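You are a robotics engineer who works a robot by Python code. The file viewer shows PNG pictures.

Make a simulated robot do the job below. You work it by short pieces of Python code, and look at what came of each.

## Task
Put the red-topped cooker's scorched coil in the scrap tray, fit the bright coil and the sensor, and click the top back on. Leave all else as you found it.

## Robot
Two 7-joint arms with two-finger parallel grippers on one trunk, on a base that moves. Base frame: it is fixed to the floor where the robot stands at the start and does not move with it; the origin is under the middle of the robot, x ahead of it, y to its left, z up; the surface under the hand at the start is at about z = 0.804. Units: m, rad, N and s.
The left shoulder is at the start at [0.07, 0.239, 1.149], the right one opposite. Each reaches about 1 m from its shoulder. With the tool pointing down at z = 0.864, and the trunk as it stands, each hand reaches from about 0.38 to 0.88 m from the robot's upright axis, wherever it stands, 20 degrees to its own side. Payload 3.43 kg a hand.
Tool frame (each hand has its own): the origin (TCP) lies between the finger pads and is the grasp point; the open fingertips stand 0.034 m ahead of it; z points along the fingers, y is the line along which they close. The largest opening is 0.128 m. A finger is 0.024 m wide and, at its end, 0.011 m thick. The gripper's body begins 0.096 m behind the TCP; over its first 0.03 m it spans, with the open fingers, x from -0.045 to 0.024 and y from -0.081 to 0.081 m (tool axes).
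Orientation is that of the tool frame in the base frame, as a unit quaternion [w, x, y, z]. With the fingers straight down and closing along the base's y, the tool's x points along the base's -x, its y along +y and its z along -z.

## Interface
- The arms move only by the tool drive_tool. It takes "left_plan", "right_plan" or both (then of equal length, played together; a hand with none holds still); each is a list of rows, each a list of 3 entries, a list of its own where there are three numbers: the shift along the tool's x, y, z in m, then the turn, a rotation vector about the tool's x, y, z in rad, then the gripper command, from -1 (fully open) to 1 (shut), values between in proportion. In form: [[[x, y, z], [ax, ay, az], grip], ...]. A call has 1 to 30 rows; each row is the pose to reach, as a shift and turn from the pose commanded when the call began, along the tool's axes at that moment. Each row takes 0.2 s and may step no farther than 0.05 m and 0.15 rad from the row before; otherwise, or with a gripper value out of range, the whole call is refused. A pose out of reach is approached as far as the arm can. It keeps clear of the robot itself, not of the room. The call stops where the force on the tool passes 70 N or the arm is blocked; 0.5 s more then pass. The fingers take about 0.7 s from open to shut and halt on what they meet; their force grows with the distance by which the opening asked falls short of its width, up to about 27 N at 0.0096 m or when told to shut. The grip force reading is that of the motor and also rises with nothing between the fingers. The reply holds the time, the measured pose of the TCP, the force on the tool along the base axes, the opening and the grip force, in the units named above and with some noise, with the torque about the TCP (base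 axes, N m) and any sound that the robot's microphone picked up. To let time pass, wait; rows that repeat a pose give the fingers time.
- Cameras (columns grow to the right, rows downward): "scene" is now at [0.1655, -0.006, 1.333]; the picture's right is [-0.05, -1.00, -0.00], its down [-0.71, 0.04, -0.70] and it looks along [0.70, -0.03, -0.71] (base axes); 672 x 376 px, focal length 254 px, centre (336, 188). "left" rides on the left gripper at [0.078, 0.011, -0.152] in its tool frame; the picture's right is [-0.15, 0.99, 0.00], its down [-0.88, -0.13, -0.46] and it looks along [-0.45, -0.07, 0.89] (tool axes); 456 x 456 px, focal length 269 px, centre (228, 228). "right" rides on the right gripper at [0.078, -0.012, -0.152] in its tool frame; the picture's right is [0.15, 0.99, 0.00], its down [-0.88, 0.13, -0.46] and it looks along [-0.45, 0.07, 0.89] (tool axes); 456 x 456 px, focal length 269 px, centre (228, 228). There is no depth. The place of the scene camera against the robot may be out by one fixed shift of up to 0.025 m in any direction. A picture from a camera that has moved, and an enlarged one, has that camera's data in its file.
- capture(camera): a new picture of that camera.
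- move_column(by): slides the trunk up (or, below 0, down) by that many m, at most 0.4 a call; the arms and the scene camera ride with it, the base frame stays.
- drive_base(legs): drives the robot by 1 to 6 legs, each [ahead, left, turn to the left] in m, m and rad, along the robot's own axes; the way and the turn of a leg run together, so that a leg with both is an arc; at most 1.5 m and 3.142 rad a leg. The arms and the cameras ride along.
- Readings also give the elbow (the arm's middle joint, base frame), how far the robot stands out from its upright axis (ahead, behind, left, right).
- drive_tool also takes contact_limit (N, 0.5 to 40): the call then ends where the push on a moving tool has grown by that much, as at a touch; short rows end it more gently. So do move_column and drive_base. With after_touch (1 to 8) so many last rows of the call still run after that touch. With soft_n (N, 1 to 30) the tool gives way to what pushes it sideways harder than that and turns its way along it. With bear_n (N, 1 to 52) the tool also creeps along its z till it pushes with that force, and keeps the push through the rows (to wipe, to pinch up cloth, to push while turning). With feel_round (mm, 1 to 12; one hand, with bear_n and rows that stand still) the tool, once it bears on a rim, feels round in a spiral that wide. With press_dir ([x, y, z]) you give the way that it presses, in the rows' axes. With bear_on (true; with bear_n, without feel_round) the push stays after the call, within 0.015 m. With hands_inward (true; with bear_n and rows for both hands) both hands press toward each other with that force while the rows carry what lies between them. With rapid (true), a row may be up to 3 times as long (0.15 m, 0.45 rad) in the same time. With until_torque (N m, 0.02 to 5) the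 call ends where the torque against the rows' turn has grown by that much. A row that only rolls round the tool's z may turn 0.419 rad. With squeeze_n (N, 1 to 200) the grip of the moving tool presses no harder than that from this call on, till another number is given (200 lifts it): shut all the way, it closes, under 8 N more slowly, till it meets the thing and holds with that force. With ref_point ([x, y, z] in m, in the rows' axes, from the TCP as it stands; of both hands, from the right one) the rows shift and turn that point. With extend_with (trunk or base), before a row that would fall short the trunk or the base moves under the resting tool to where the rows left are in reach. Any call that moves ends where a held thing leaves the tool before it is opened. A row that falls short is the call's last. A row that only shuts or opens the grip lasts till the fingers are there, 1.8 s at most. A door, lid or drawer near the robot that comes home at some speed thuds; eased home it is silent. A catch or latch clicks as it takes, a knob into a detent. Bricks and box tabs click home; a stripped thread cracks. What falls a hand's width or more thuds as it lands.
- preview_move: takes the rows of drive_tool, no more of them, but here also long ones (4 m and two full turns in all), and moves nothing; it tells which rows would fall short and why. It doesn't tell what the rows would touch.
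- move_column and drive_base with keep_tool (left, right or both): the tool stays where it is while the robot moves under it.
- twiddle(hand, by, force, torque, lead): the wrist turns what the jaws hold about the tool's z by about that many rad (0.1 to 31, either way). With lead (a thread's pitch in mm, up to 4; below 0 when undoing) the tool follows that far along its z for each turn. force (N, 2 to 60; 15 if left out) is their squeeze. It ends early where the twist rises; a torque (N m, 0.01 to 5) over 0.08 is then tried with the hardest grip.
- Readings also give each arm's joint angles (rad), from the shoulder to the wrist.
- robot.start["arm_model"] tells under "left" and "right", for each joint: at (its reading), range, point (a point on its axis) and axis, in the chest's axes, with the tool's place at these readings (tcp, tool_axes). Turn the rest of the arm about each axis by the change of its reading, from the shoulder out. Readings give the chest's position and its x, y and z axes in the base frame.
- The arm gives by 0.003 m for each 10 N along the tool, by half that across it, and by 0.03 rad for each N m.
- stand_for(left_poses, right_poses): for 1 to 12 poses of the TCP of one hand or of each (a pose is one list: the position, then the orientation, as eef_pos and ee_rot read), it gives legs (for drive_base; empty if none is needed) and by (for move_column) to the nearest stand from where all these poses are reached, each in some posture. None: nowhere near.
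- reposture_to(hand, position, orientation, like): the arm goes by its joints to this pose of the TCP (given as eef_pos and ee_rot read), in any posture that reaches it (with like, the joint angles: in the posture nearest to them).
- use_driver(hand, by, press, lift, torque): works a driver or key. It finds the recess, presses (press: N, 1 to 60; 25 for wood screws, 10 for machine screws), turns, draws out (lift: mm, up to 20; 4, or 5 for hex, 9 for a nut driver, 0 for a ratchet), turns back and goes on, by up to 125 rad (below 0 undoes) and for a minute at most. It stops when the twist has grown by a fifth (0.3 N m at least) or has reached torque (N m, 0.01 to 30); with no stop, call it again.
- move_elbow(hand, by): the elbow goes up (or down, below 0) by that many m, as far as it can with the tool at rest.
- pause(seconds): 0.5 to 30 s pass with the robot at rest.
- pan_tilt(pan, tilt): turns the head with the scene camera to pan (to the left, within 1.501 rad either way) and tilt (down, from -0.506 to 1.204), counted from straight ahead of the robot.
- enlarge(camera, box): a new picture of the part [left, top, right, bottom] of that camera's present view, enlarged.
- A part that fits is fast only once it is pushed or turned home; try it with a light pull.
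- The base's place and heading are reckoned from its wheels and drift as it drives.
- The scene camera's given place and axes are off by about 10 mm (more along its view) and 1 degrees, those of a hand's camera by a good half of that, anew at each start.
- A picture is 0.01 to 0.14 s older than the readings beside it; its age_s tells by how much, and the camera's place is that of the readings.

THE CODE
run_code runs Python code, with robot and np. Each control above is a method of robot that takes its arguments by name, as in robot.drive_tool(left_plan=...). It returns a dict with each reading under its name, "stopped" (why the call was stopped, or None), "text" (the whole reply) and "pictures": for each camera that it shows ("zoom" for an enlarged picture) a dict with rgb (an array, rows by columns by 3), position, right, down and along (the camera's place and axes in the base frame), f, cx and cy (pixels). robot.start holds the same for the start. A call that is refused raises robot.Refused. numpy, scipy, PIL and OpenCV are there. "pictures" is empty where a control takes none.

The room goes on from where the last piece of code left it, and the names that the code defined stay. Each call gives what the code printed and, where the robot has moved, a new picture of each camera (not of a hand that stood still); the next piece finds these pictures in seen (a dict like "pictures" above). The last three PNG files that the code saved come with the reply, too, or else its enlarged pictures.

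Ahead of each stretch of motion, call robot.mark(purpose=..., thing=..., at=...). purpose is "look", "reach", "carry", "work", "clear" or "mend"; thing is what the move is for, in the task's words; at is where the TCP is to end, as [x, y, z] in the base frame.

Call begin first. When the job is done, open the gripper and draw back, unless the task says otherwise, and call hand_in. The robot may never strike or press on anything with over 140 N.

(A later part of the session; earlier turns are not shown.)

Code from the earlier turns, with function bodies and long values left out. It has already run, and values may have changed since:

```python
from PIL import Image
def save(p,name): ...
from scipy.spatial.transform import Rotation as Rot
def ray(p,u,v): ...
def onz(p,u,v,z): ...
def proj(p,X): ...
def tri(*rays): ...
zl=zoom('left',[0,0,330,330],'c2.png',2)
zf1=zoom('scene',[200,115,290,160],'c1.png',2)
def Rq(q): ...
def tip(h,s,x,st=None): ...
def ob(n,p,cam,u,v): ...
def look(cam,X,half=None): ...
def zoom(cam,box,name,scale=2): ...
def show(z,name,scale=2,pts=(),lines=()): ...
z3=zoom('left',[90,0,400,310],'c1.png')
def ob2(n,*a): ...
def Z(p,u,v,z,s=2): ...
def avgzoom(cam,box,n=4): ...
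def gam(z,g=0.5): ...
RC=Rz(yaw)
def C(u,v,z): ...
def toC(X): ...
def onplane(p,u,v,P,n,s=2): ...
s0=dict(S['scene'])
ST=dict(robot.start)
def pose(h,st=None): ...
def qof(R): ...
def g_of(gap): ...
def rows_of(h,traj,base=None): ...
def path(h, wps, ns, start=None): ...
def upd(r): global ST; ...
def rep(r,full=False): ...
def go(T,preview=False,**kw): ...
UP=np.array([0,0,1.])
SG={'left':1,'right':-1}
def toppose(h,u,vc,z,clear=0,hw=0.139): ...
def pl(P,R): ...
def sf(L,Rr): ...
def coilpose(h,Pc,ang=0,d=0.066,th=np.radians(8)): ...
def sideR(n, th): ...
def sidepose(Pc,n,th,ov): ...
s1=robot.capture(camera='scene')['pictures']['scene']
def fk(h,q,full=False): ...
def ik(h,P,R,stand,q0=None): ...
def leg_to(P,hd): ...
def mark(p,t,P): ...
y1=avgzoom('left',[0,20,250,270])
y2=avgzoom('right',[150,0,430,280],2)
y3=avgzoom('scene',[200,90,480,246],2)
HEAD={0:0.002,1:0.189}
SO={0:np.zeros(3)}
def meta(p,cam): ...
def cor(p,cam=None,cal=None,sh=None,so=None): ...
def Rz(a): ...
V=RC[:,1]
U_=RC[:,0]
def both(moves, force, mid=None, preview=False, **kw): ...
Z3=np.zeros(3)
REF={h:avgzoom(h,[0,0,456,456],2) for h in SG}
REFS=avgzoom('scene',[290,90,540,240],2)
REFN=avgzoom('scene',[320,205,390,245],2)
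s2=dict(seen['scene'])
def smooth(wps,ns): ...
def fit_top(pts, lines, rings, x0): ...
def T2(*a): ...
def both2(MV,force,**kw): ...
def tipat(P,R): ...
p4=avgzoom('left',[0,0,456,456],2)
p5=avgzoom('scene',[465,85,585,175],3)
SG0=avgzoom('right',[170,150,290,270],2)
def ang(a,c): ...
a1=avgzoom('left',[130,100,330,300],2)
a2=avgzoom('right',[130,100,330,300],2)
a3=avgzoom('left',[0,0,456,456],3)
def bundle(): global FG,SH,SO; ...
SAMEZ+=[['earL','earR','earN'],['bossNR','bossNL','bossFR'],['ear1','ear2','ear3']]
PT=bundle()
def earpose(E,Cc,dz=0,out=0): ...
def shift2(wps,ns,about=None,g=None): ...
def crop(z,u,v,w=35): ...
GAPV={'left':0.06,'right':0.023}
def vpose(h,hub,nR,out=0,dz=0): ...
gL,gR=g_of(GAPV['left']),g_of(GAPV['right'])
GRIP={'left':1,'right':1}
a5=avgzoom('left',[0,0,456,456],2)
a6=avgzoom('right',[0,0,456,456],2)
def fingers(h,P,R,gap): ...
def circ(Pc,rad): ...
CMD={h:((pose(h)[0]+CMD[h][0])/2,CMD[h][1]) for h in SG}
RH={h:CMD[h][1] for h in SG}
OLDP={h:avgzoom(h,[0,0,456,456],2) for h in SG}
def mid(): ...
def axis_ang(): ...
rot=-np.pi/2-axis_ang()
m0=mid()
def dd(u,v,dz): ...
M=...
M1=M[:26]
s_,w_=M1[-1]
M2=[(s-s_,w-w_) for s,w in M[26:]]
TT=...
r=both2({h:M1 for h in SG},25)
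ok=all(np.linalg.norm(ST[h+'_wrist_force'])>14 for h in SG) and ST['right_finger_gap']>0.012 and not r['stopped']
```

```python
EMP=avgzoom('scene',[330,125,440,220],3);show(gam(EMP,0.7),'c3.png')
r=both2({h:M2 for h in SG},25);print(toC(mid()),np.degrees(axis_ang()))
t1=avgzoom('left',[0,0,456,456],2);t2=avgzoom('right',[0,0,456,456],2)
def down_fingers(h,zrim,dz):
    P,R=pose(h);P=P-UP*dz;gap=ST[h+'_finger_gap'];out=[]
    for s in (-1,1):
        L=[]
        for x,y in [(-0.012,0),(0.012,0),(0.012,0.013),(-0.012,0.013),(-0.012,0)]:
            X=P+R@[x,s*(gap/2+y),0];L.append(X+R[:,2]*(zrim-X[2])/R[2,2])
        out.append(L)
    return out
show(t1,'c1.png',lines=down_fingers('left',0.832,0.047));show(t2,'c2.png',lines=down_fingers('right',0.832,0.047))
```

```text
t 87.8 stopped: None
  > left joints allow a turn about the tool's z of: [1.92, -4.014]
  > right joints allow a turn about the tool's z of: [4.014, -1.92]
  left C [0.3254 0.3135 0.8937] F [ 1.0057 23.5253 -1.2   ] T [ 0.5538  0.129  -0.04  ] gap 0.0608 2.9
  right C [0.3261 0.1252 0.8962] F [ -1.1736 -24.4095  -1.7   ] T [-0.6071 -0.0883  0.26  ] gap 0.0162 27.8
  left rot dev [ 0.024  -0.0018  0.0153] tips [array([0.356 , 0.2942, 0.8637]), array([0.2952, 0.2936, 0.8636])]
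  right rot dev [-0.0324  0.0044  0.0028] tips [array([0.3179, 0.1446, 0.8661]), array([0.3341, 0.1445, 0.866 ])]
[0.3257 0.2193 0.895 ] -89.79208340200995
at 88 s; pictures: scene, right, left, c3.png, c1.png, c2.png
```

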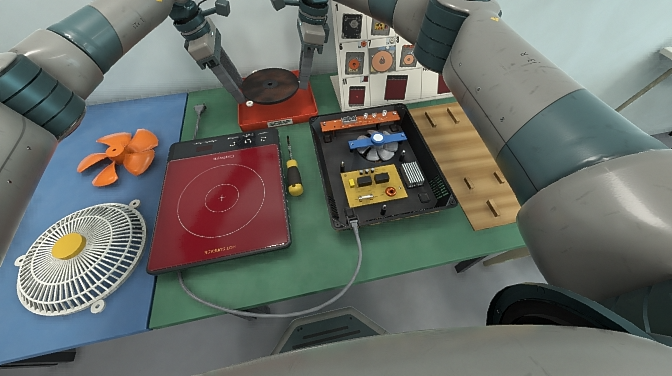

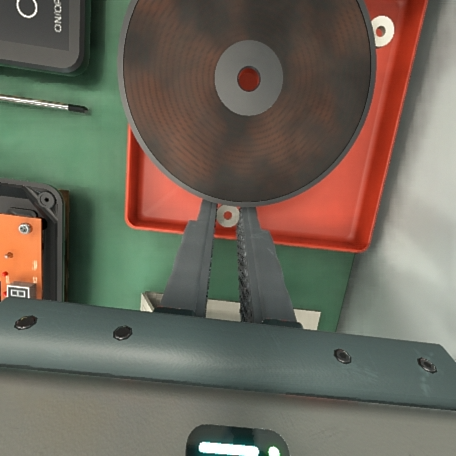

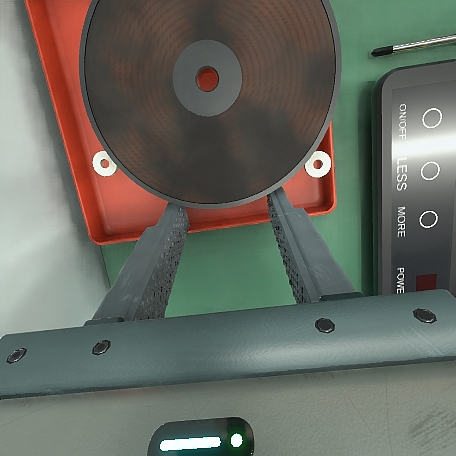

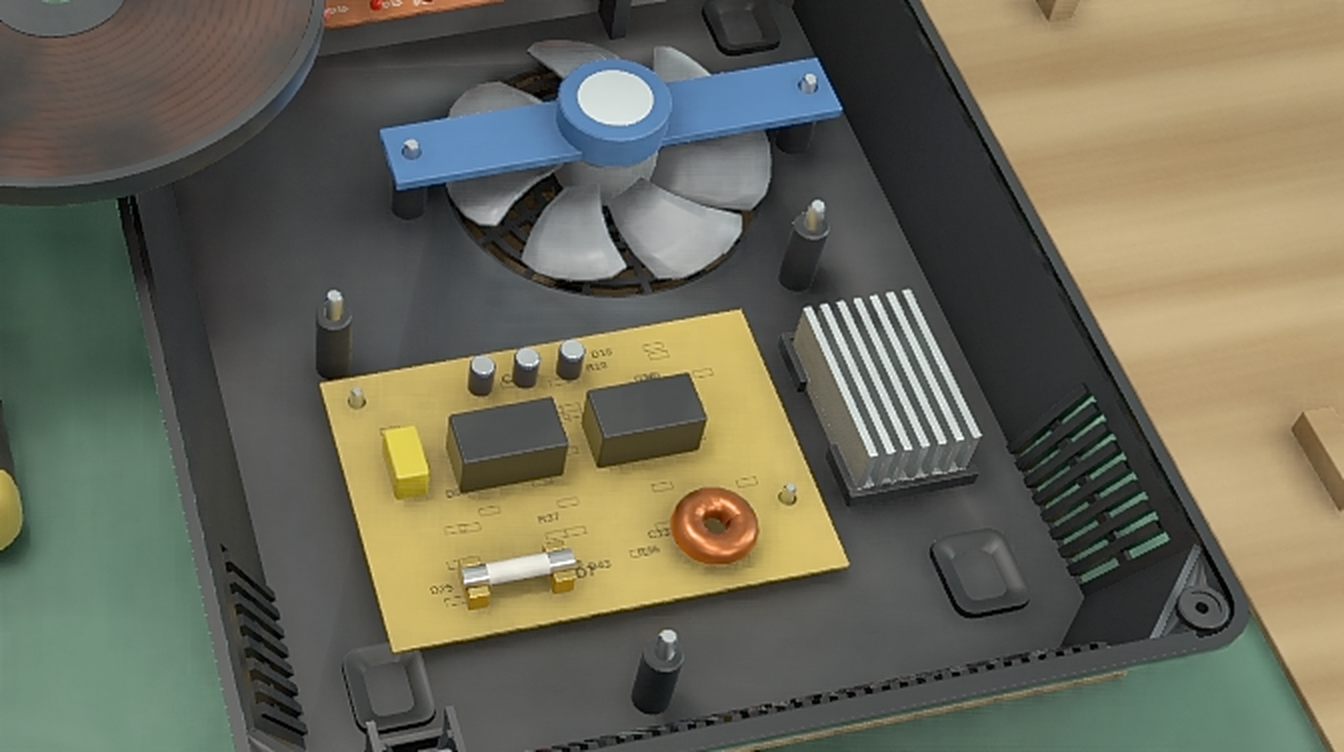

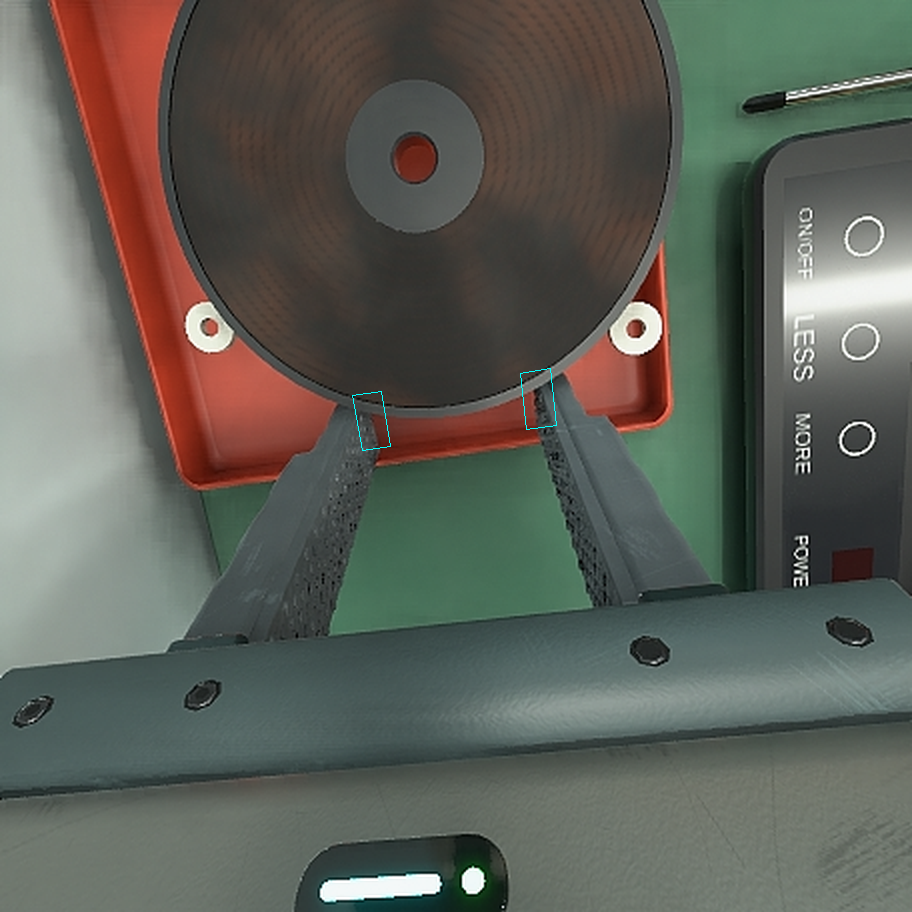

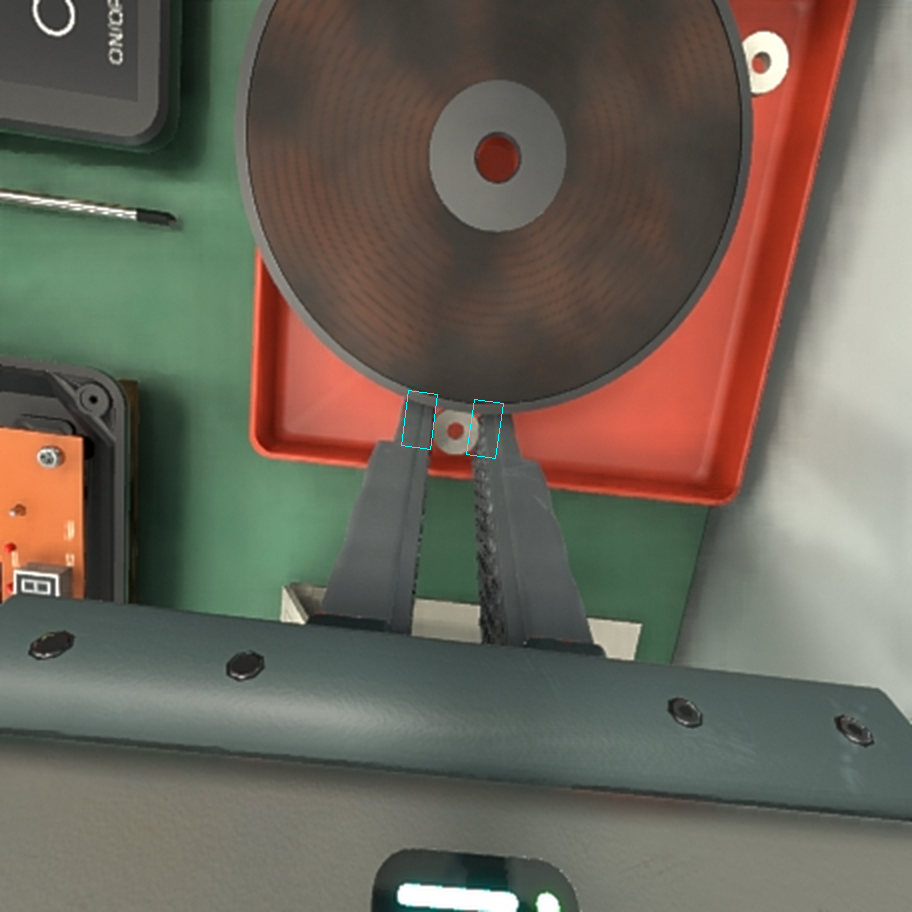

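```python
M=smooth([(-UP*0.022-V*0.0015+U_*0.002,Z3),(-UP*0.047-V*0.002+U_*0.003,Z3)],[4,7])
mark('carry','scorched coil',pose('right')[0]+M[-1][0])
r=both2({h:M for h in SG},16)
```

```text
t 90.5 stopped: None
  > left joints allow a turn about the tool's z of: [1.92, -4.014]
  > right joints allow a turn about the tool's z of: [4.014, -1.92]
  left C [0.3292 0.3113 0.8487] F [ 0.2335 16.2415 -1.5   ] T [ 0.3564  0.0545 -0.01  ] gap 0.0608 3.4
  right C [0.3277 0.1213 0.8497] F [ -0.1216 -15.652   -1.9   ] T [-0.4603 -0.0653  0.03  ] gap 0.0162 26.9
  left rot dev [ 0.0171 -0.0005  0.0095] tips [array([0.3597, 0.2915, 0.8188]), array([0.2989, 0.2913, 0.8188])]
  right rot dev [-0.0224  0.0056 -0.0027] tips [array([0.3196, 0.141 , 0.8198]), array([0.3358, 0.1409, 0.8197])]
at 90 s; pictures: scene, right, left
```

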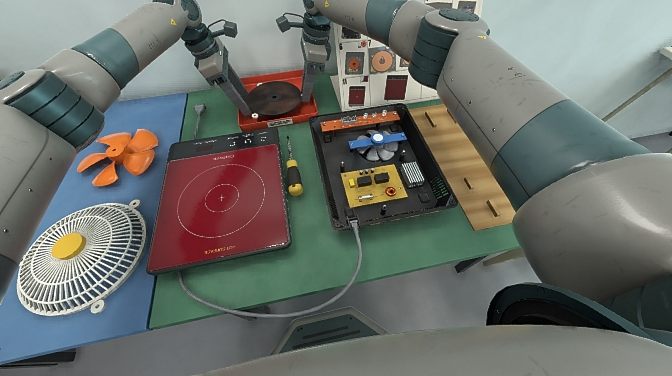

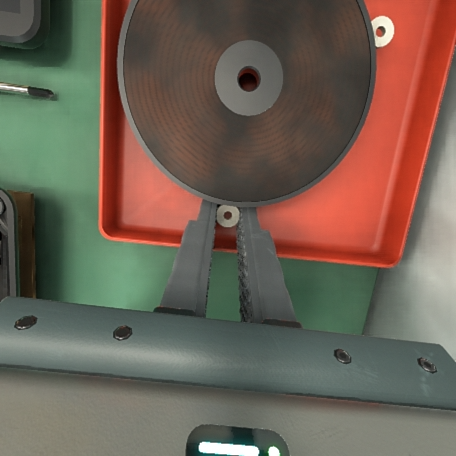

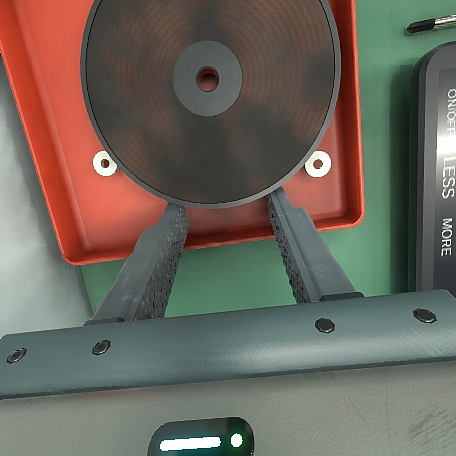

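```python
for h in SG: CMD[h]=(pose(h)[0]-V*SG[h]*0.0055,RH[h])
l0,r0_=CMD['left'][0],CMD['right'][0]
T={'left':[(l0+V*d_-UP*z_,RH['left'],g_of(g_)) for d_,z_,g_ in [(0.002,0.0015,0.06),(0.004,0.003,0.06),(0.006,0.003,0.066),(0.006,0.003,0.074),(0.006,0.003,0.082),(0.006,0.003,0.082),(0.006,0.003,0.082),(0.006,0.003,0.082),(0.006,0.003,0.082)]],
   'right':[(r0_-V*d_-UP*z_,RH['right'],g_of(g_)) for d_,z_,g_ in [(0.002,0.002,0),(0.004,0.004,0),(0.006,0.004,0),(0.006,0.004,0),(0.006,0.004,0),(0.006,0.004,0),(0.006,0.004,0.023),(0.0075,0.004,0.023),(0.009,0.004,0.023)]]}
mark('clear','scorched coil',T['right'][-1][0])
r=go(T)
q=avgzoom('scene',[215,60,345,140],2);show(q,'c1.png')
```

```text
t 92.9 stopped: None
  > left joints allow a turn about the tool's z of: [1.92, -4.014]
  > right joints allow a turn about the tool's z of: [4.014, -1.92]
  left C [0.3292 0.3095 0.8475] F [ 0.378  1.455 -1.8  ] T [0.0959 0.0225 0.09  ] gap 0.0823 0.2
  right C [0.3267 0.1202 0.8469] F [-0.6815 -2.5171  0.3   ] T [-0.0098  0.0019 -0.02  ] gap 0.0235 0.0
at 93 s; pictures: scene, right, left, c1.png
```

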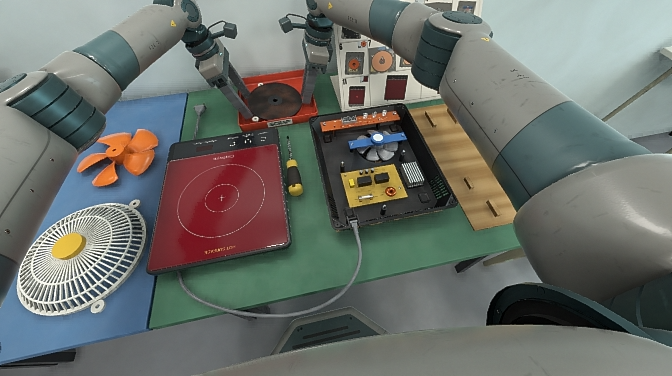

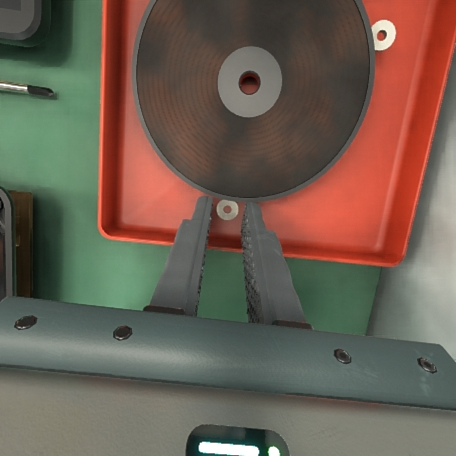

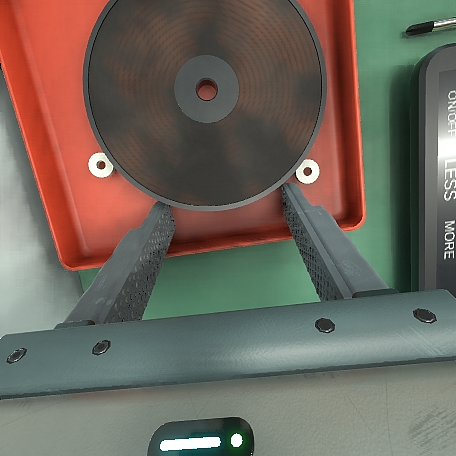

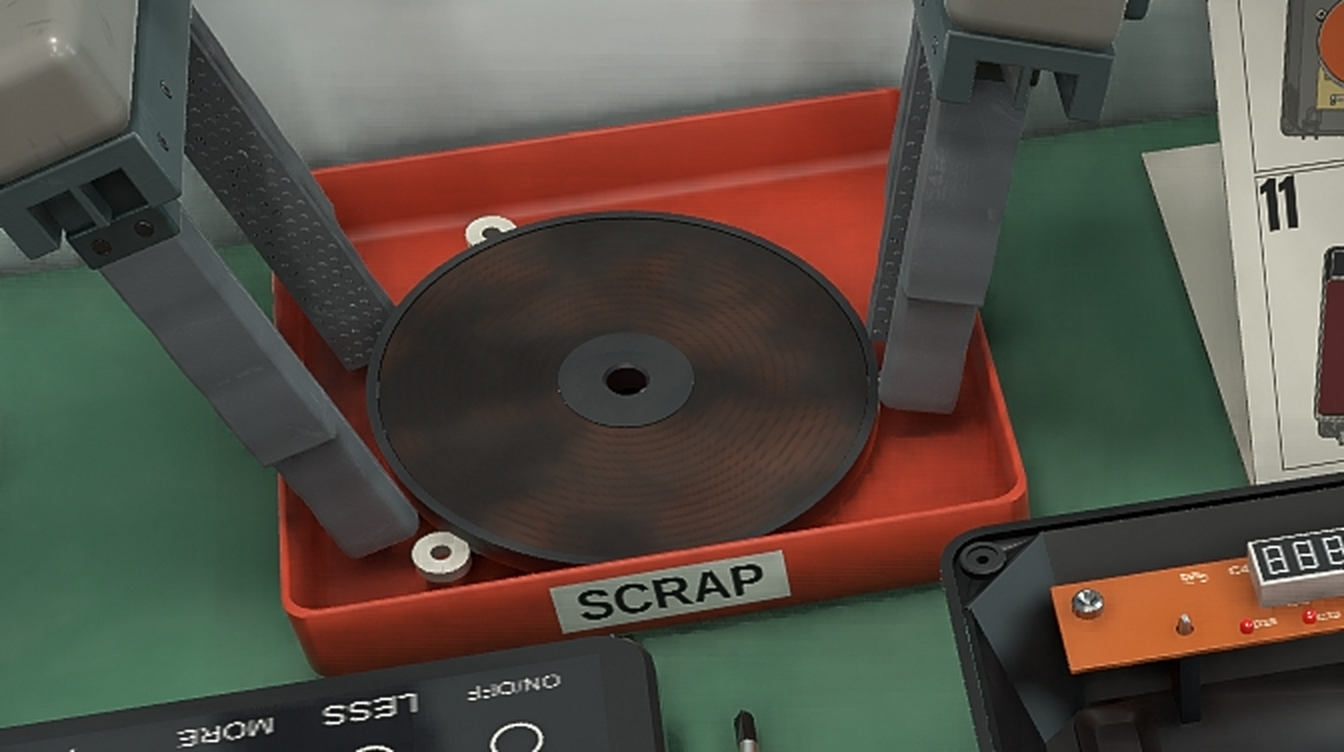

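```python
NH=PT['coilc'].copy();nN=PT['ear2']-NH;nN[2]=0;nN/=np.linalg.norm(nN)
DR=0.27
T={}
for h in SG:
    P,R=CMD[h];g=g_of(GAPV[h])
    T[h]=path(h,[(P+V*SG[h]*0.005+UP*0.008,R,GRIP[h]),(P+V*SG[h]*0.007+UP*0.05-U_*0.005,R,GRIP[h]),(*vpose(h,C(0.15,0.14,0.915),Rz(0.3)@-V,0.012),g),(*vpose(h,C(0.105,-0.02,0.915),Rz(0.65)@-V,0.012),g),(*vpose(h,NH+V*DR-U_*0.01,nN,0.01,0.07),g)],[3,4,9,6,7])
go(T,preview=True)
mark('clear','scorched coil',T['right'][-1][0])
r=go(T)
```

```text
every row is in reach
t 99.2 stopped: None
  > left joints allow a turn about the tool's z of: [4.014, -2.094]
  > right joints allow a turn about the tool's z of: [5.236, -0.873]
  left C [ 0.0271 -0.0982  0.92  ] F [ 0.6318 -0.4253 -0.3   ] T [ 0.0295 -0.0056 -0.01  ] gap 0.06 0.0
  right C [ 0.1935 -0.2247  0.9196] F [ 0.3693  0.337  -0.4   ] T [ 0.    0.   -0.03] gap 0.0235 0.0
at 99 s; pictures: scene, right, left
```

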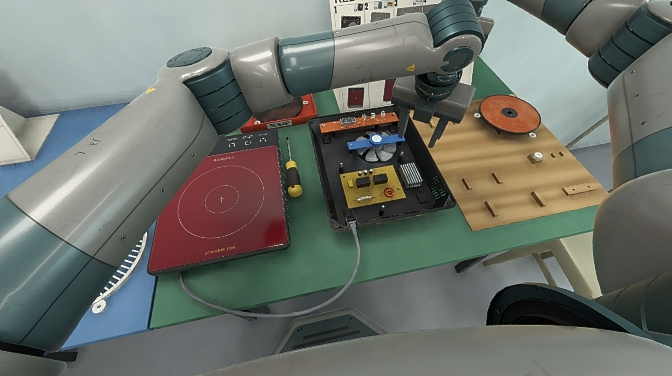

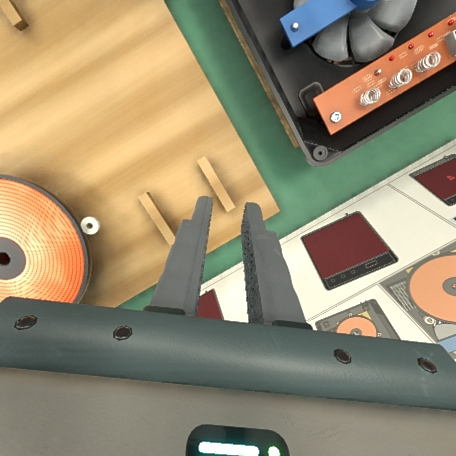

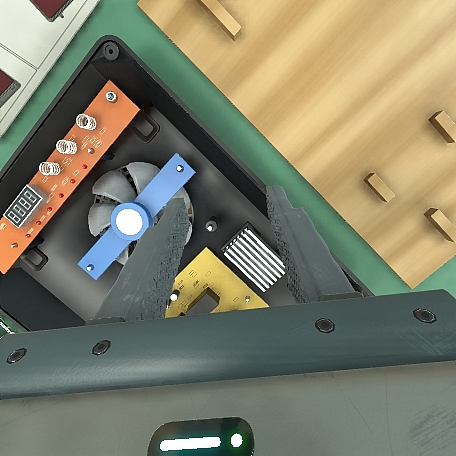

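```python
w1=avgzoom('left',[0,0,456,456],2);w2=avgzoom('right',[0,0,456,456],2)
for p in [w1,w2,EMP,REFS,REFN,SG0,p4,*REF.values(),*OLDP.values()]: p['stand']=1
print(ST['stands out'])
mark('reach','bright coil',pose('right')[0]-V*DR)
r=robot.drive_base(legs=[[0.0,-DR,0.0]]);rep(r);print(ST['robot x, y, heading'])
STAND=2;HEAD[2]=ST['robot x, y, heading'][2];SO[1]=np.zeros(3)
CMD={h:pose(h) for h in SG}
x1=avgzoom('left',[0,0,456,456],2);x2=avgzoom('right',[0,0,456,456],2);x3=avgzoom('scene',[140,110,490,306],2)
KP=[PT[k] for k in ('coilc','ear1','ear2','ear3','hold','h1','h2','b_nl','b_nr','s1','s2','bossNR','bossNL','bossFR','scrL','scrR','motor','pcb1','pcb2')]
show(x1,'c1.png',pts=KP);show(x2,'c2.png',pts=KP);show(x3,'c3.png',pts=KP)
```

```text
[0.773, 0.299, 0.312, 0.612]
t 101.7 stopped: None
  left C [ 0.0277 -0.3718  0.9199] F [-1.1789  0.2238  1.3   ] T [ 0.0276 -0.0154  0.01  ] gap 0.06 0.0
  right C [ 0.1945 -0.496   0.9195] F [-0.2475 -0.7673 -0.4   ] T [-0.0215 -0.0061 -0.02  ] gap 0.0235 0.1
[0.2136, -0.2105, 0.195]
at 102 s; pictures: scene, right, left, c1.png, c2.png, c3.png
```

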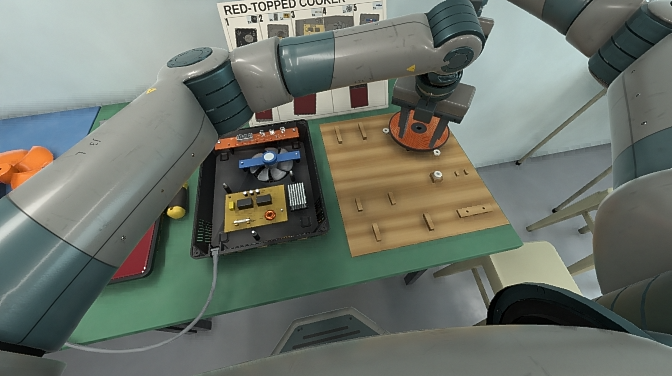

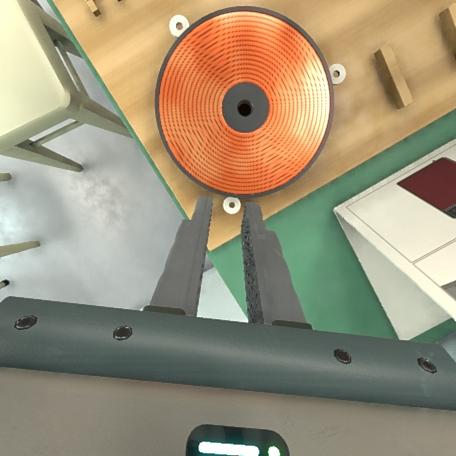

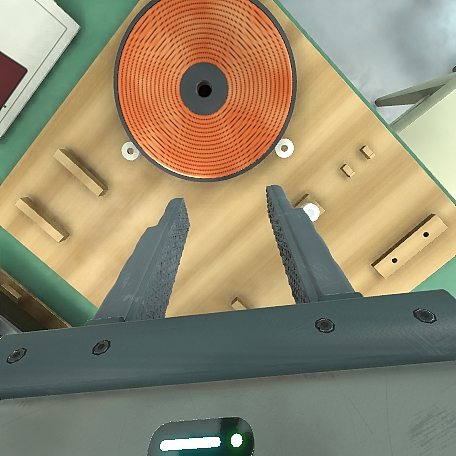

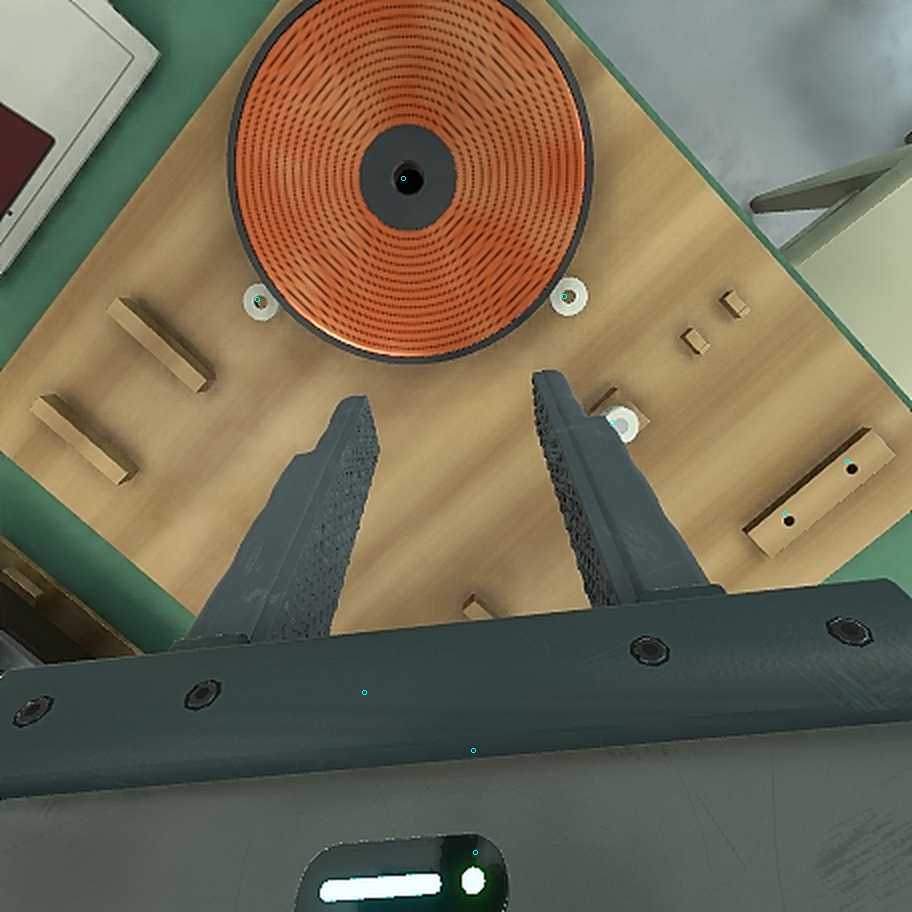

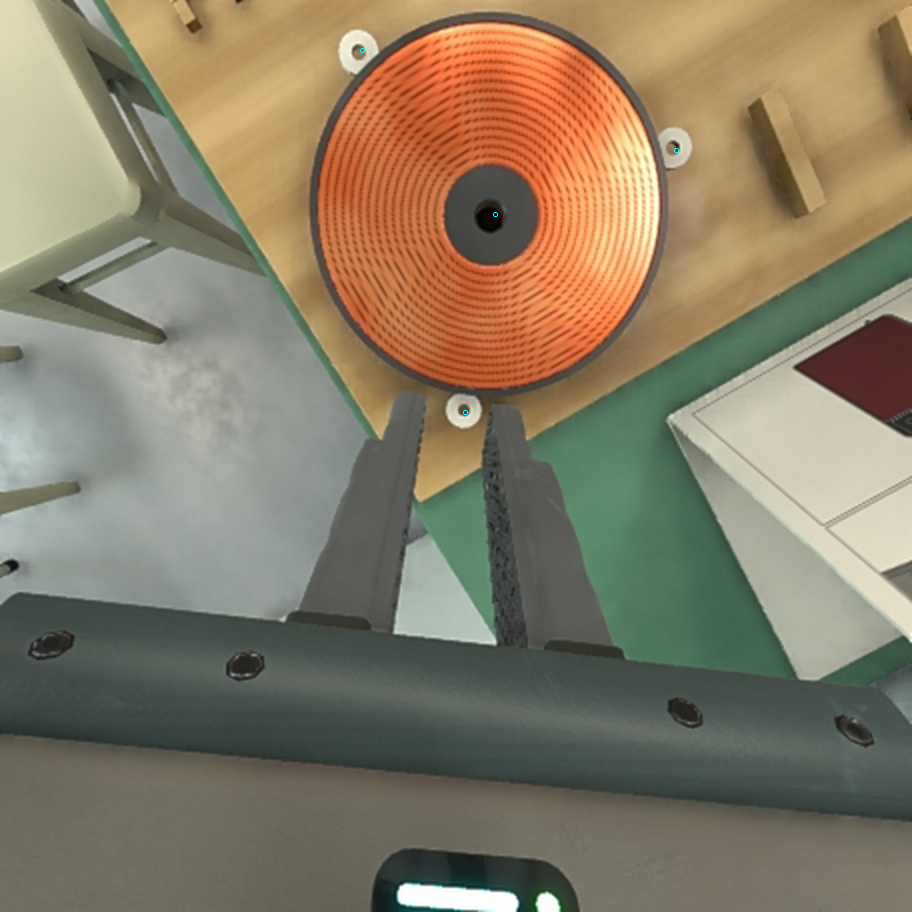

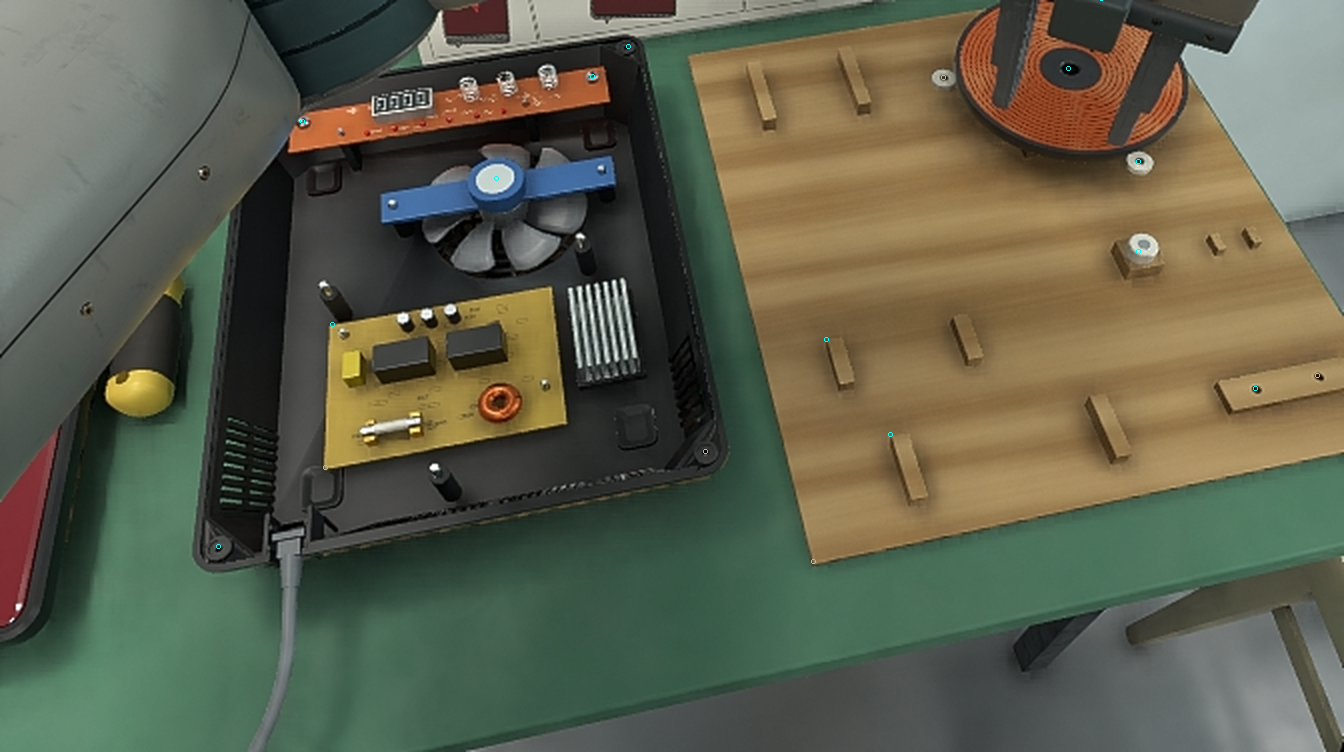

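```python
ob2('coilc',x1,408,177.5,x2,491.5,215,x3,1070,69);ob2('ear1',x1,261,302,x2,674.5,148,x3,944.5,77.5);ob2('ear3',x1,569,297,x2,358.5,51,x3,1140.5,161);ob2('ear2',x2,464,410.5)
ob2('h1',x1,789,521,x3,1257,389);ob2('h2',x1,852,469,x3,1319.5,377);ob2('b_nl',x3,815,562)
ob2('bossNR',x3,705.5,452,a6,31,239);ob2('bossNL',x3,219,547,a5,546,574);ob2('bossFR',x3,629,47);ob2('motor',x3,496.5,178,a6,641,412);ob2('scrL',x3,304,122);ob2('scrR',x3,593,76,a6,658,653)
ob2('pegL',EMP,334,296,x3,323,284);ob2('pegR',EMP,818,206,x3,580,238,a2,442,478);ob2('pegN',EMP,669,636,x3,434,467);ob2('pegL',a1,463.5,437)
ob2('sens2',x1,621,424.5,x3,1144.5,244)
SAMEZ+=[['pegL','pegR','pegN']]
PT=bundle()
for k in ('hub','earL','earN','earR','pegL','pegN','pegR','bossNR','bossNL','bossFR','coilc','ear1','ear2','ear3','hold','sens2'): print(k,toC(PT[k]))
D=lambda a_,b_: round(float(np.linalg.norm(PT[a_]-PT[b_])),4)
print('pegs L-R,R-N,N-L',D('pegL','pegR'),D('pegR','pegN'),D('pegN','pegL'),'new',D('ear1','ear2'),D('ear2','ear3'),D('ear3','ear1'))
zc=PT['coilc'][2];print(toC(Z(x1,408,177.5,zc)),toC(Z(x2,491.5,215,zc)),toC(Z(x2,464,410.5,zc-0.0055)))
print('dia',np.linalg.norm(Z(x1,227,165,zc)-Z(x1,594,165,zc)),np.linalg.norm(Z(x2,310,205,zc)-Z(x2,668,205,zc)),'old',np.linalg.norm(Z(a5,199,140,0.8538)-Z(a5,650,140,0.8538)),np.linalg.norm(Z(a6,262,150,0.8538)-Z(a6,710,150,0.8538)))
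```

```text
cost 281.4527943407957 525 worst [('fixright', -4.3), ('bossNLleft1', -4.2), ('blue1right1', -3.8), ('blue1right1', 3.8), ('fixright', -3.4), ('earLright1', -3.3)]
{'scene': array([ 0.0114, -0.0091,  0.0122,  0.0145,  0.0121, -0.0023]), 'left': array([-0.0071, -0.0062, -0.0075,  0.003 , -0.0003, -0.0028]), 'right': array([ 0.0085, -0.0049, -0.0007,  0.002 , -0.0023, -0.004 ])} [-0.0008 -0.0063  0.0147] [ 0.0119 -0.0008  0.0008  0.0326] {0: array([-0.0007,  0.0004, -0.0014]), 1: array([-0.0002,  0.0003, -0.0019])}
hub [-0.0175  0.0012  0.854 ]
earL [0.0269 0.0781 0.8499]
earN [-0.1048  0.0171  0.85  ]
earR [ 0.0299 -0.0743  0.8503]
pegL [0.0273 0.0785 0.854 ]
pegN [-0.1051  0.0165  0.8541]
pegR [ 0.0295 -0.0744  0.8539]
bossNR [-0.127  -0.1241  0.8554]
bossNL [-0.1278  0.123   0.855 ]
bossFR [ 0.1858 -0.1257  0.8555]
coilc [ 0.1189 -0.4296  0.8344]
ear1 [ 0.1343 -0.3421  0.8292]
ear2 [ 0.1893 -0.4848  0.8293]
ear3 [ 0.0312 -0.4454  0.8289]
hold [-0.0312 -0.4211  0.8176]
sens2 [-0.0311 -0.4222  0.8264]
pegs L-R,R-N,N-L 0.1529 0.1624 0.1462 new 0.1529 0.1629 0.1459
[ 0.1189 -0.4302  0.8344] [ 0.1188 -0.4295  0.8344] [ 0.1894 -0.4845  0.8289]
dia 0.16249216008413495 0.16110011489265755 old 0.16308334099044416 0.1612260516889355
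at 102 s; pictures: none, as the robot has not moved
```

```python
NH=PT['coilc'].copy();nN=PT['ear2']-NH;nN[2]=0;nN/=np.linalg.norm(nN)
CMD={h:(pose(h)[0],Rz(HEAD[2]-HEAD[1])@T[h][-1][1]) for h in SG}
gR2=g_of(0.028)
T={'left':path('left',[(*vpose('left',NH,nN,0.008,0.024),gL),(*vpose('left',NH,nN,0.006,0.002),gL),(*vpose('left',NH,nN,0.0012,-0.0015),gL)],[5,4,3]),
   'right':path('right',[(*vpose('right',NH,nN,0.007,0.024),gR2),(*vpose('right',NH,nN,0.006,0.004),gR2),(*vpose('right',NH,nN,0.0012,0.001),gR2)],[5,4,3])}
go(T,preview=True)
mark('reach','bright coil',T['right'][-1][0])
r=go(T)
for h in SG: print(h,'err',RC.T@(pose(h)[0]-T[h][-1][0]))
b1=avgzoom('left',[140,130,316,306],2);b2=avgzoom('right',[170,150,290,270],2)
Image.fromarray(np.hstack([b1['rgb'],b2['rgb']])).save('c1.png')
```

```text
every row is in reach
t 104.5 stopped: None
  > left joints allow a turn about the tool's z of: [4.014, -2.094]
  > right joints allow a turn about the tool's z of: [5.236, -0.698]
  left C [ 0.0438 -0.3693  0.8464] F [0.1542 0.2761 0.1   ] T [-0.0098  0.0019  0.    ] gap 0.06 0.1
  right C [ 0.197  -0.4904  0.8508] F [-0.1542 -0.2761  0.1   ] T [ 0.0061 -0.0215  0.02  ] gap 0.0276 0.1
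left err [-0.001   0.0022 -0.0002]
right err [-0.      0.0004  0.0017]
at 105 s; pictures: scene, right, left, c1.png
```

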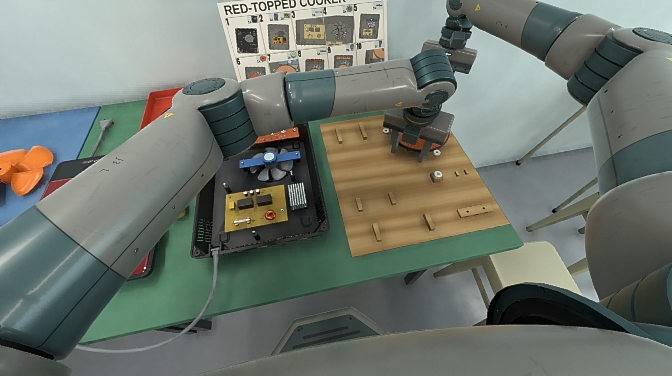

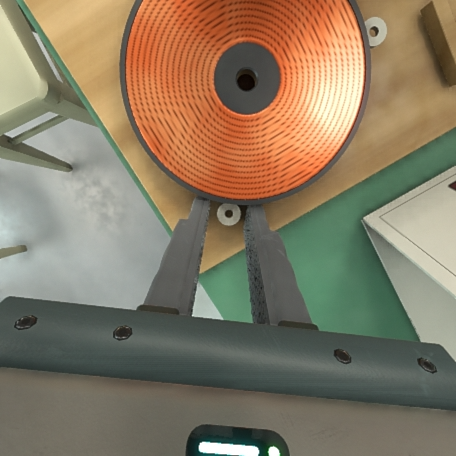

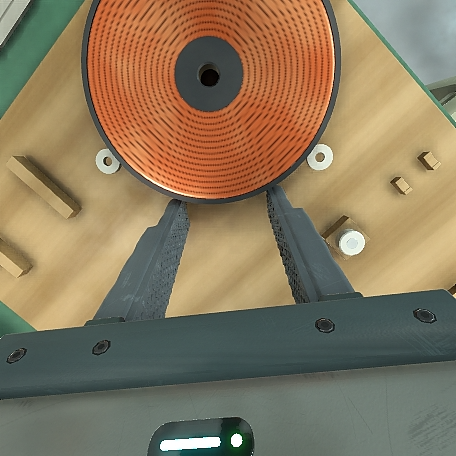

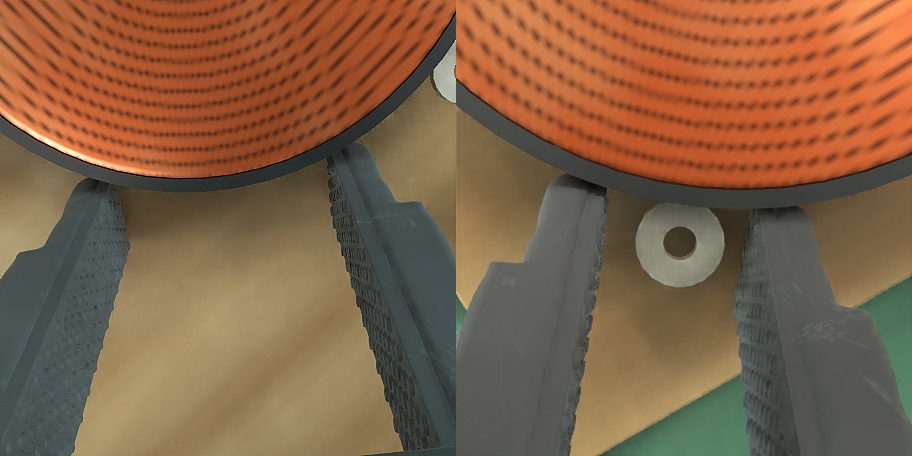

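```python
RH={h:CMD[h][1] for h in SG}
mark('reach','bright coil',pose('right')[0])
r=go({'left':[(CMD['left'][0]+nN*0.0025,RH['left'],gL)]*1,'right':[(CMD['right'][0]-UP*0.001,RH['right'],gR)]*1})
r=both2({h:[(Z3,Z3)]*3 for h in SG},20)
if all(np.linalg.norm(ST[h+'_wrist_force'])>12 for h in SG):
    GRIP['right']=1
    mark('carry','bright coil',pose('right')[0]+UP*0.03)
    r=both2({h:[(Z3,Z3)]*2+smooth([(UP*0.03,Z3)],[7]) for h in SG},24)
```

```text
t 105.5 stopped: None
  > left joints allow a turn about the tool's z of: [4.014, -2.094]
  > right joints allow a turn about the tool's z of: [5.236, -0.698]
  left C [ 0.047  -0.3721  0.8476] F [-1.3245  1.0657 -0.8   ] T [0.0505 0.0515 0.01  ] gap 0.0602 0.9
  right C [ 0.1973 -0.4905  0.8475] F [ 1.072  -1.3232 -0.5   ] T [-0.0271 -0.0356  0.03  ] gap 0.023 0.2
t 106.4 stopped: None
  > left joints allow a turn about the tool's z of: [4.014, -2.094]
  > right joints allow a turn about the tool's z of: [5.061, -0.698]
  left C [ 0.0471 -0.3716  0.8473] F [-12.2062  10.7657  -0.1   ] T [ 0.2636  0.3164 -0.07  ] gap 0.0605 1.2
  right C [ 0.1968 -0.4916  0.8481] F [ 13.4374 -12.3226  -1.1   ] T [-0.2926 -0.3618  0.23  ] gap 0.0227 0.8
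  left rot dev [0.0138 0.0119 0.0008] tips [array([ 0.0814, -0.3599,  0.8175]), array([ 0.0441, -0.4075,  0.8173])]
  right rot dev [-0.0105 -0.0134 -0.0017] tips [array([ 0.1742, -0.4883,  0.8182]), array([ 0.1882, -0.4705,  0.8182])]
t 109.0 stopped: None
  > left joints allow a turn about the tool's z of: [4.014, -2.094]
  > right joints allow a turn about the tool's z of: [5.061, -0.873]
  left C [ 0.0468 -0.3738  0.8758] F [-18.561   14.8222  -1.6   ] T [ 0.3763  0.4273 -0.05  ] gap 0.06 0.5
  right C [ 0.196  -0.4908  0.88  ] F [ 17.9902 -14.612   -0.7   ] T [-0.3506 -0.4526  0.09  ] gap 0.0159 26.4
  left rot dev [ 0.0204  0.0201 -0.0027] tips [array([ 0.0807, -0.3622,  0.8458]), array([ 0.0436, -0.4093,  0.8456])]
  right rot dev [-0.0159 -0.0261 -0.014 ] tips [array([ 0.176 , -0.4847,  0.8498]), array([ 0.1859, -0.4723,  0.8499])]
at 109 s; pictures: scene, right, left
```

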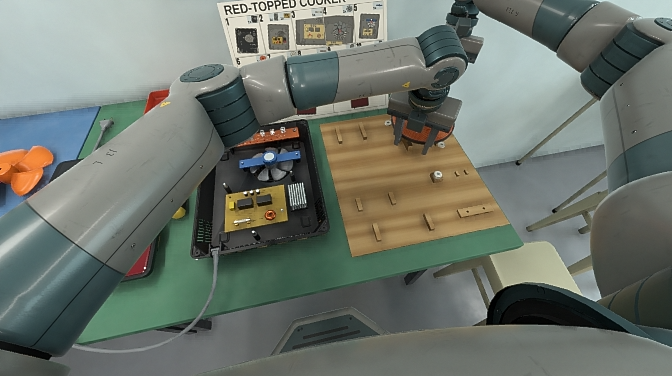

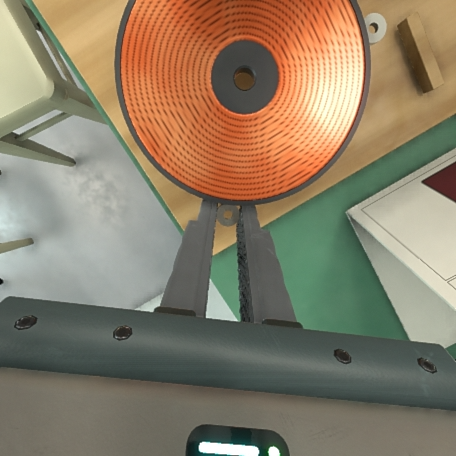

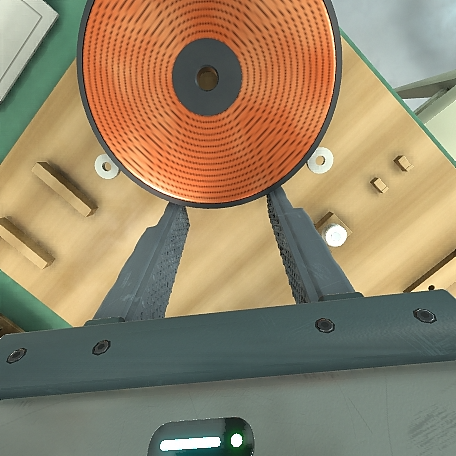

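```python
k1=avgzoom('left',[0,0,456,456],2);k2=avgzoom('right',[0,0,456,456],2)
hubN=C(*T2(k1,414,154,k2,490,155)[0]);print(T2(k1,414,154,k2,490,155),T2(k1,214,334,k2,748,56))
eRn=Z(k2,455,430,hubN[2]-0.005)
def azim(d): return np.arctan2(d[1],d[0])
rot=azim(PT['pegR']-PT['hub'])-azim(eRn-hubN);print(np.degrees(rot))
m0=mid();tgt=PT['hub']+UP*0.02+Rz(rot)@(m0-hubN);dT=tgt-m0;dxy=dT*[1,1,0];print(RC.T@dT)
M=smooth([(dxy*0.1+UP*0.018-U_*0.008,UP*rot*0.12),(dxy*0.4+UP*0.036-U_*0.015,UP*rot*0.5),(dxy*0.92+UP*0.034,UP*rot*0.96),(dxy+UP*(dT[2]+0.006),UP*rot),(dT,UP*rot)],[7,16,26,6,2])
M1=M[:28];s_,w_=M1[-1];M2=[(s-s_,w-w_) for s,w in M[28:]]
TT={h:[(m0+s+Rot.from_rotvec(w).apply(pose(h)[0]-m0),Rot.from_rotvec(w).as_matrix()@RH[h],GRIP[h]) for s,w in M[2::3]+[(M[-1][0]-UP*0.022,M[-1][1])]] for h in SG}
txt=robot.preview_move(**{h+'_plan':rows_of(h,TT[h]) for h in SG})['text'];print(txt)
def held(r): return all(np.linalg.norm(ST[h+'_wrist_force'])>14 for h in SG) and not r['stopped']
if txt.startswith('every'):
    mark('carry','bright coil',TT['right'][-1][0])
    r=both2({h:M1 for h in SG},25)
    if held(r):
        r=both2({h:M2 for h in SG},22)
        k1=avgzoom('left',[60,20,380,340],2);k2=avgzoom('right',[110,0,430,320],2);k3=avgzoom('scene',[190,140,340,260],2)
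        PEG=[PT[k] for k in ('pegL','pegR','pegN')]
        show(gam(k1,0.8),'c1.png',pts=PEG+[PT[k] for k in ('pcb1','bossNL','blue1')]);show(gam(k2,0.8),'c2.png',pts=PEG+[PT[k] for k in ('motor','hs1','blue1','blue2')]);show(gam(k3,0.8),'c3.png',pts=PEG)
```

```text
(array([ 0.1179, -0.4301,  0.8664]), [0.0014, 0.0014]) (array([ 0.1328, -0.341 ,  0.8571]), [0.001, 0.001])
-21.321460223974537
[-0.1364  0.4301  0.0075]
every row is in reach
t 115.2 stopped: None
  > left joints allow a turn about the tool's z of: [4.189, -2.094]
  > right joints allow a turn about the tool's z of: [4.363, -1.745]
  left C [-0.0211 -0.1436  0.9123] F [-5.773  8.73  -1.   ] T [0.2025 0.155  0.1   ] gap 0.0608 2.1
  right C [ 0.1003 -0.2908  0.9134] F [ 7.172  -9.4028 -0.9   ] T [-0.2006 -0.1451  0.01  ] gap 0.0159 26.2
  left rot dev [ 0.0152 -0.0002  0.005 ] tips [array([ 0.0154, -0.1396,  0.8828]), array([-0.0317, -0.1781,  0.8822])]
  right rot dev [-0.0149 -0.0109 -0.011 ] tips [array([ 0.0818, -0.2803,  0.8835]), array([ 0.0942, -0.2704,  0.8835])]
at 115 s; pictures: scene, right, left, 292_zoom.png, 293_zoom.png, 294_zoom.png
```

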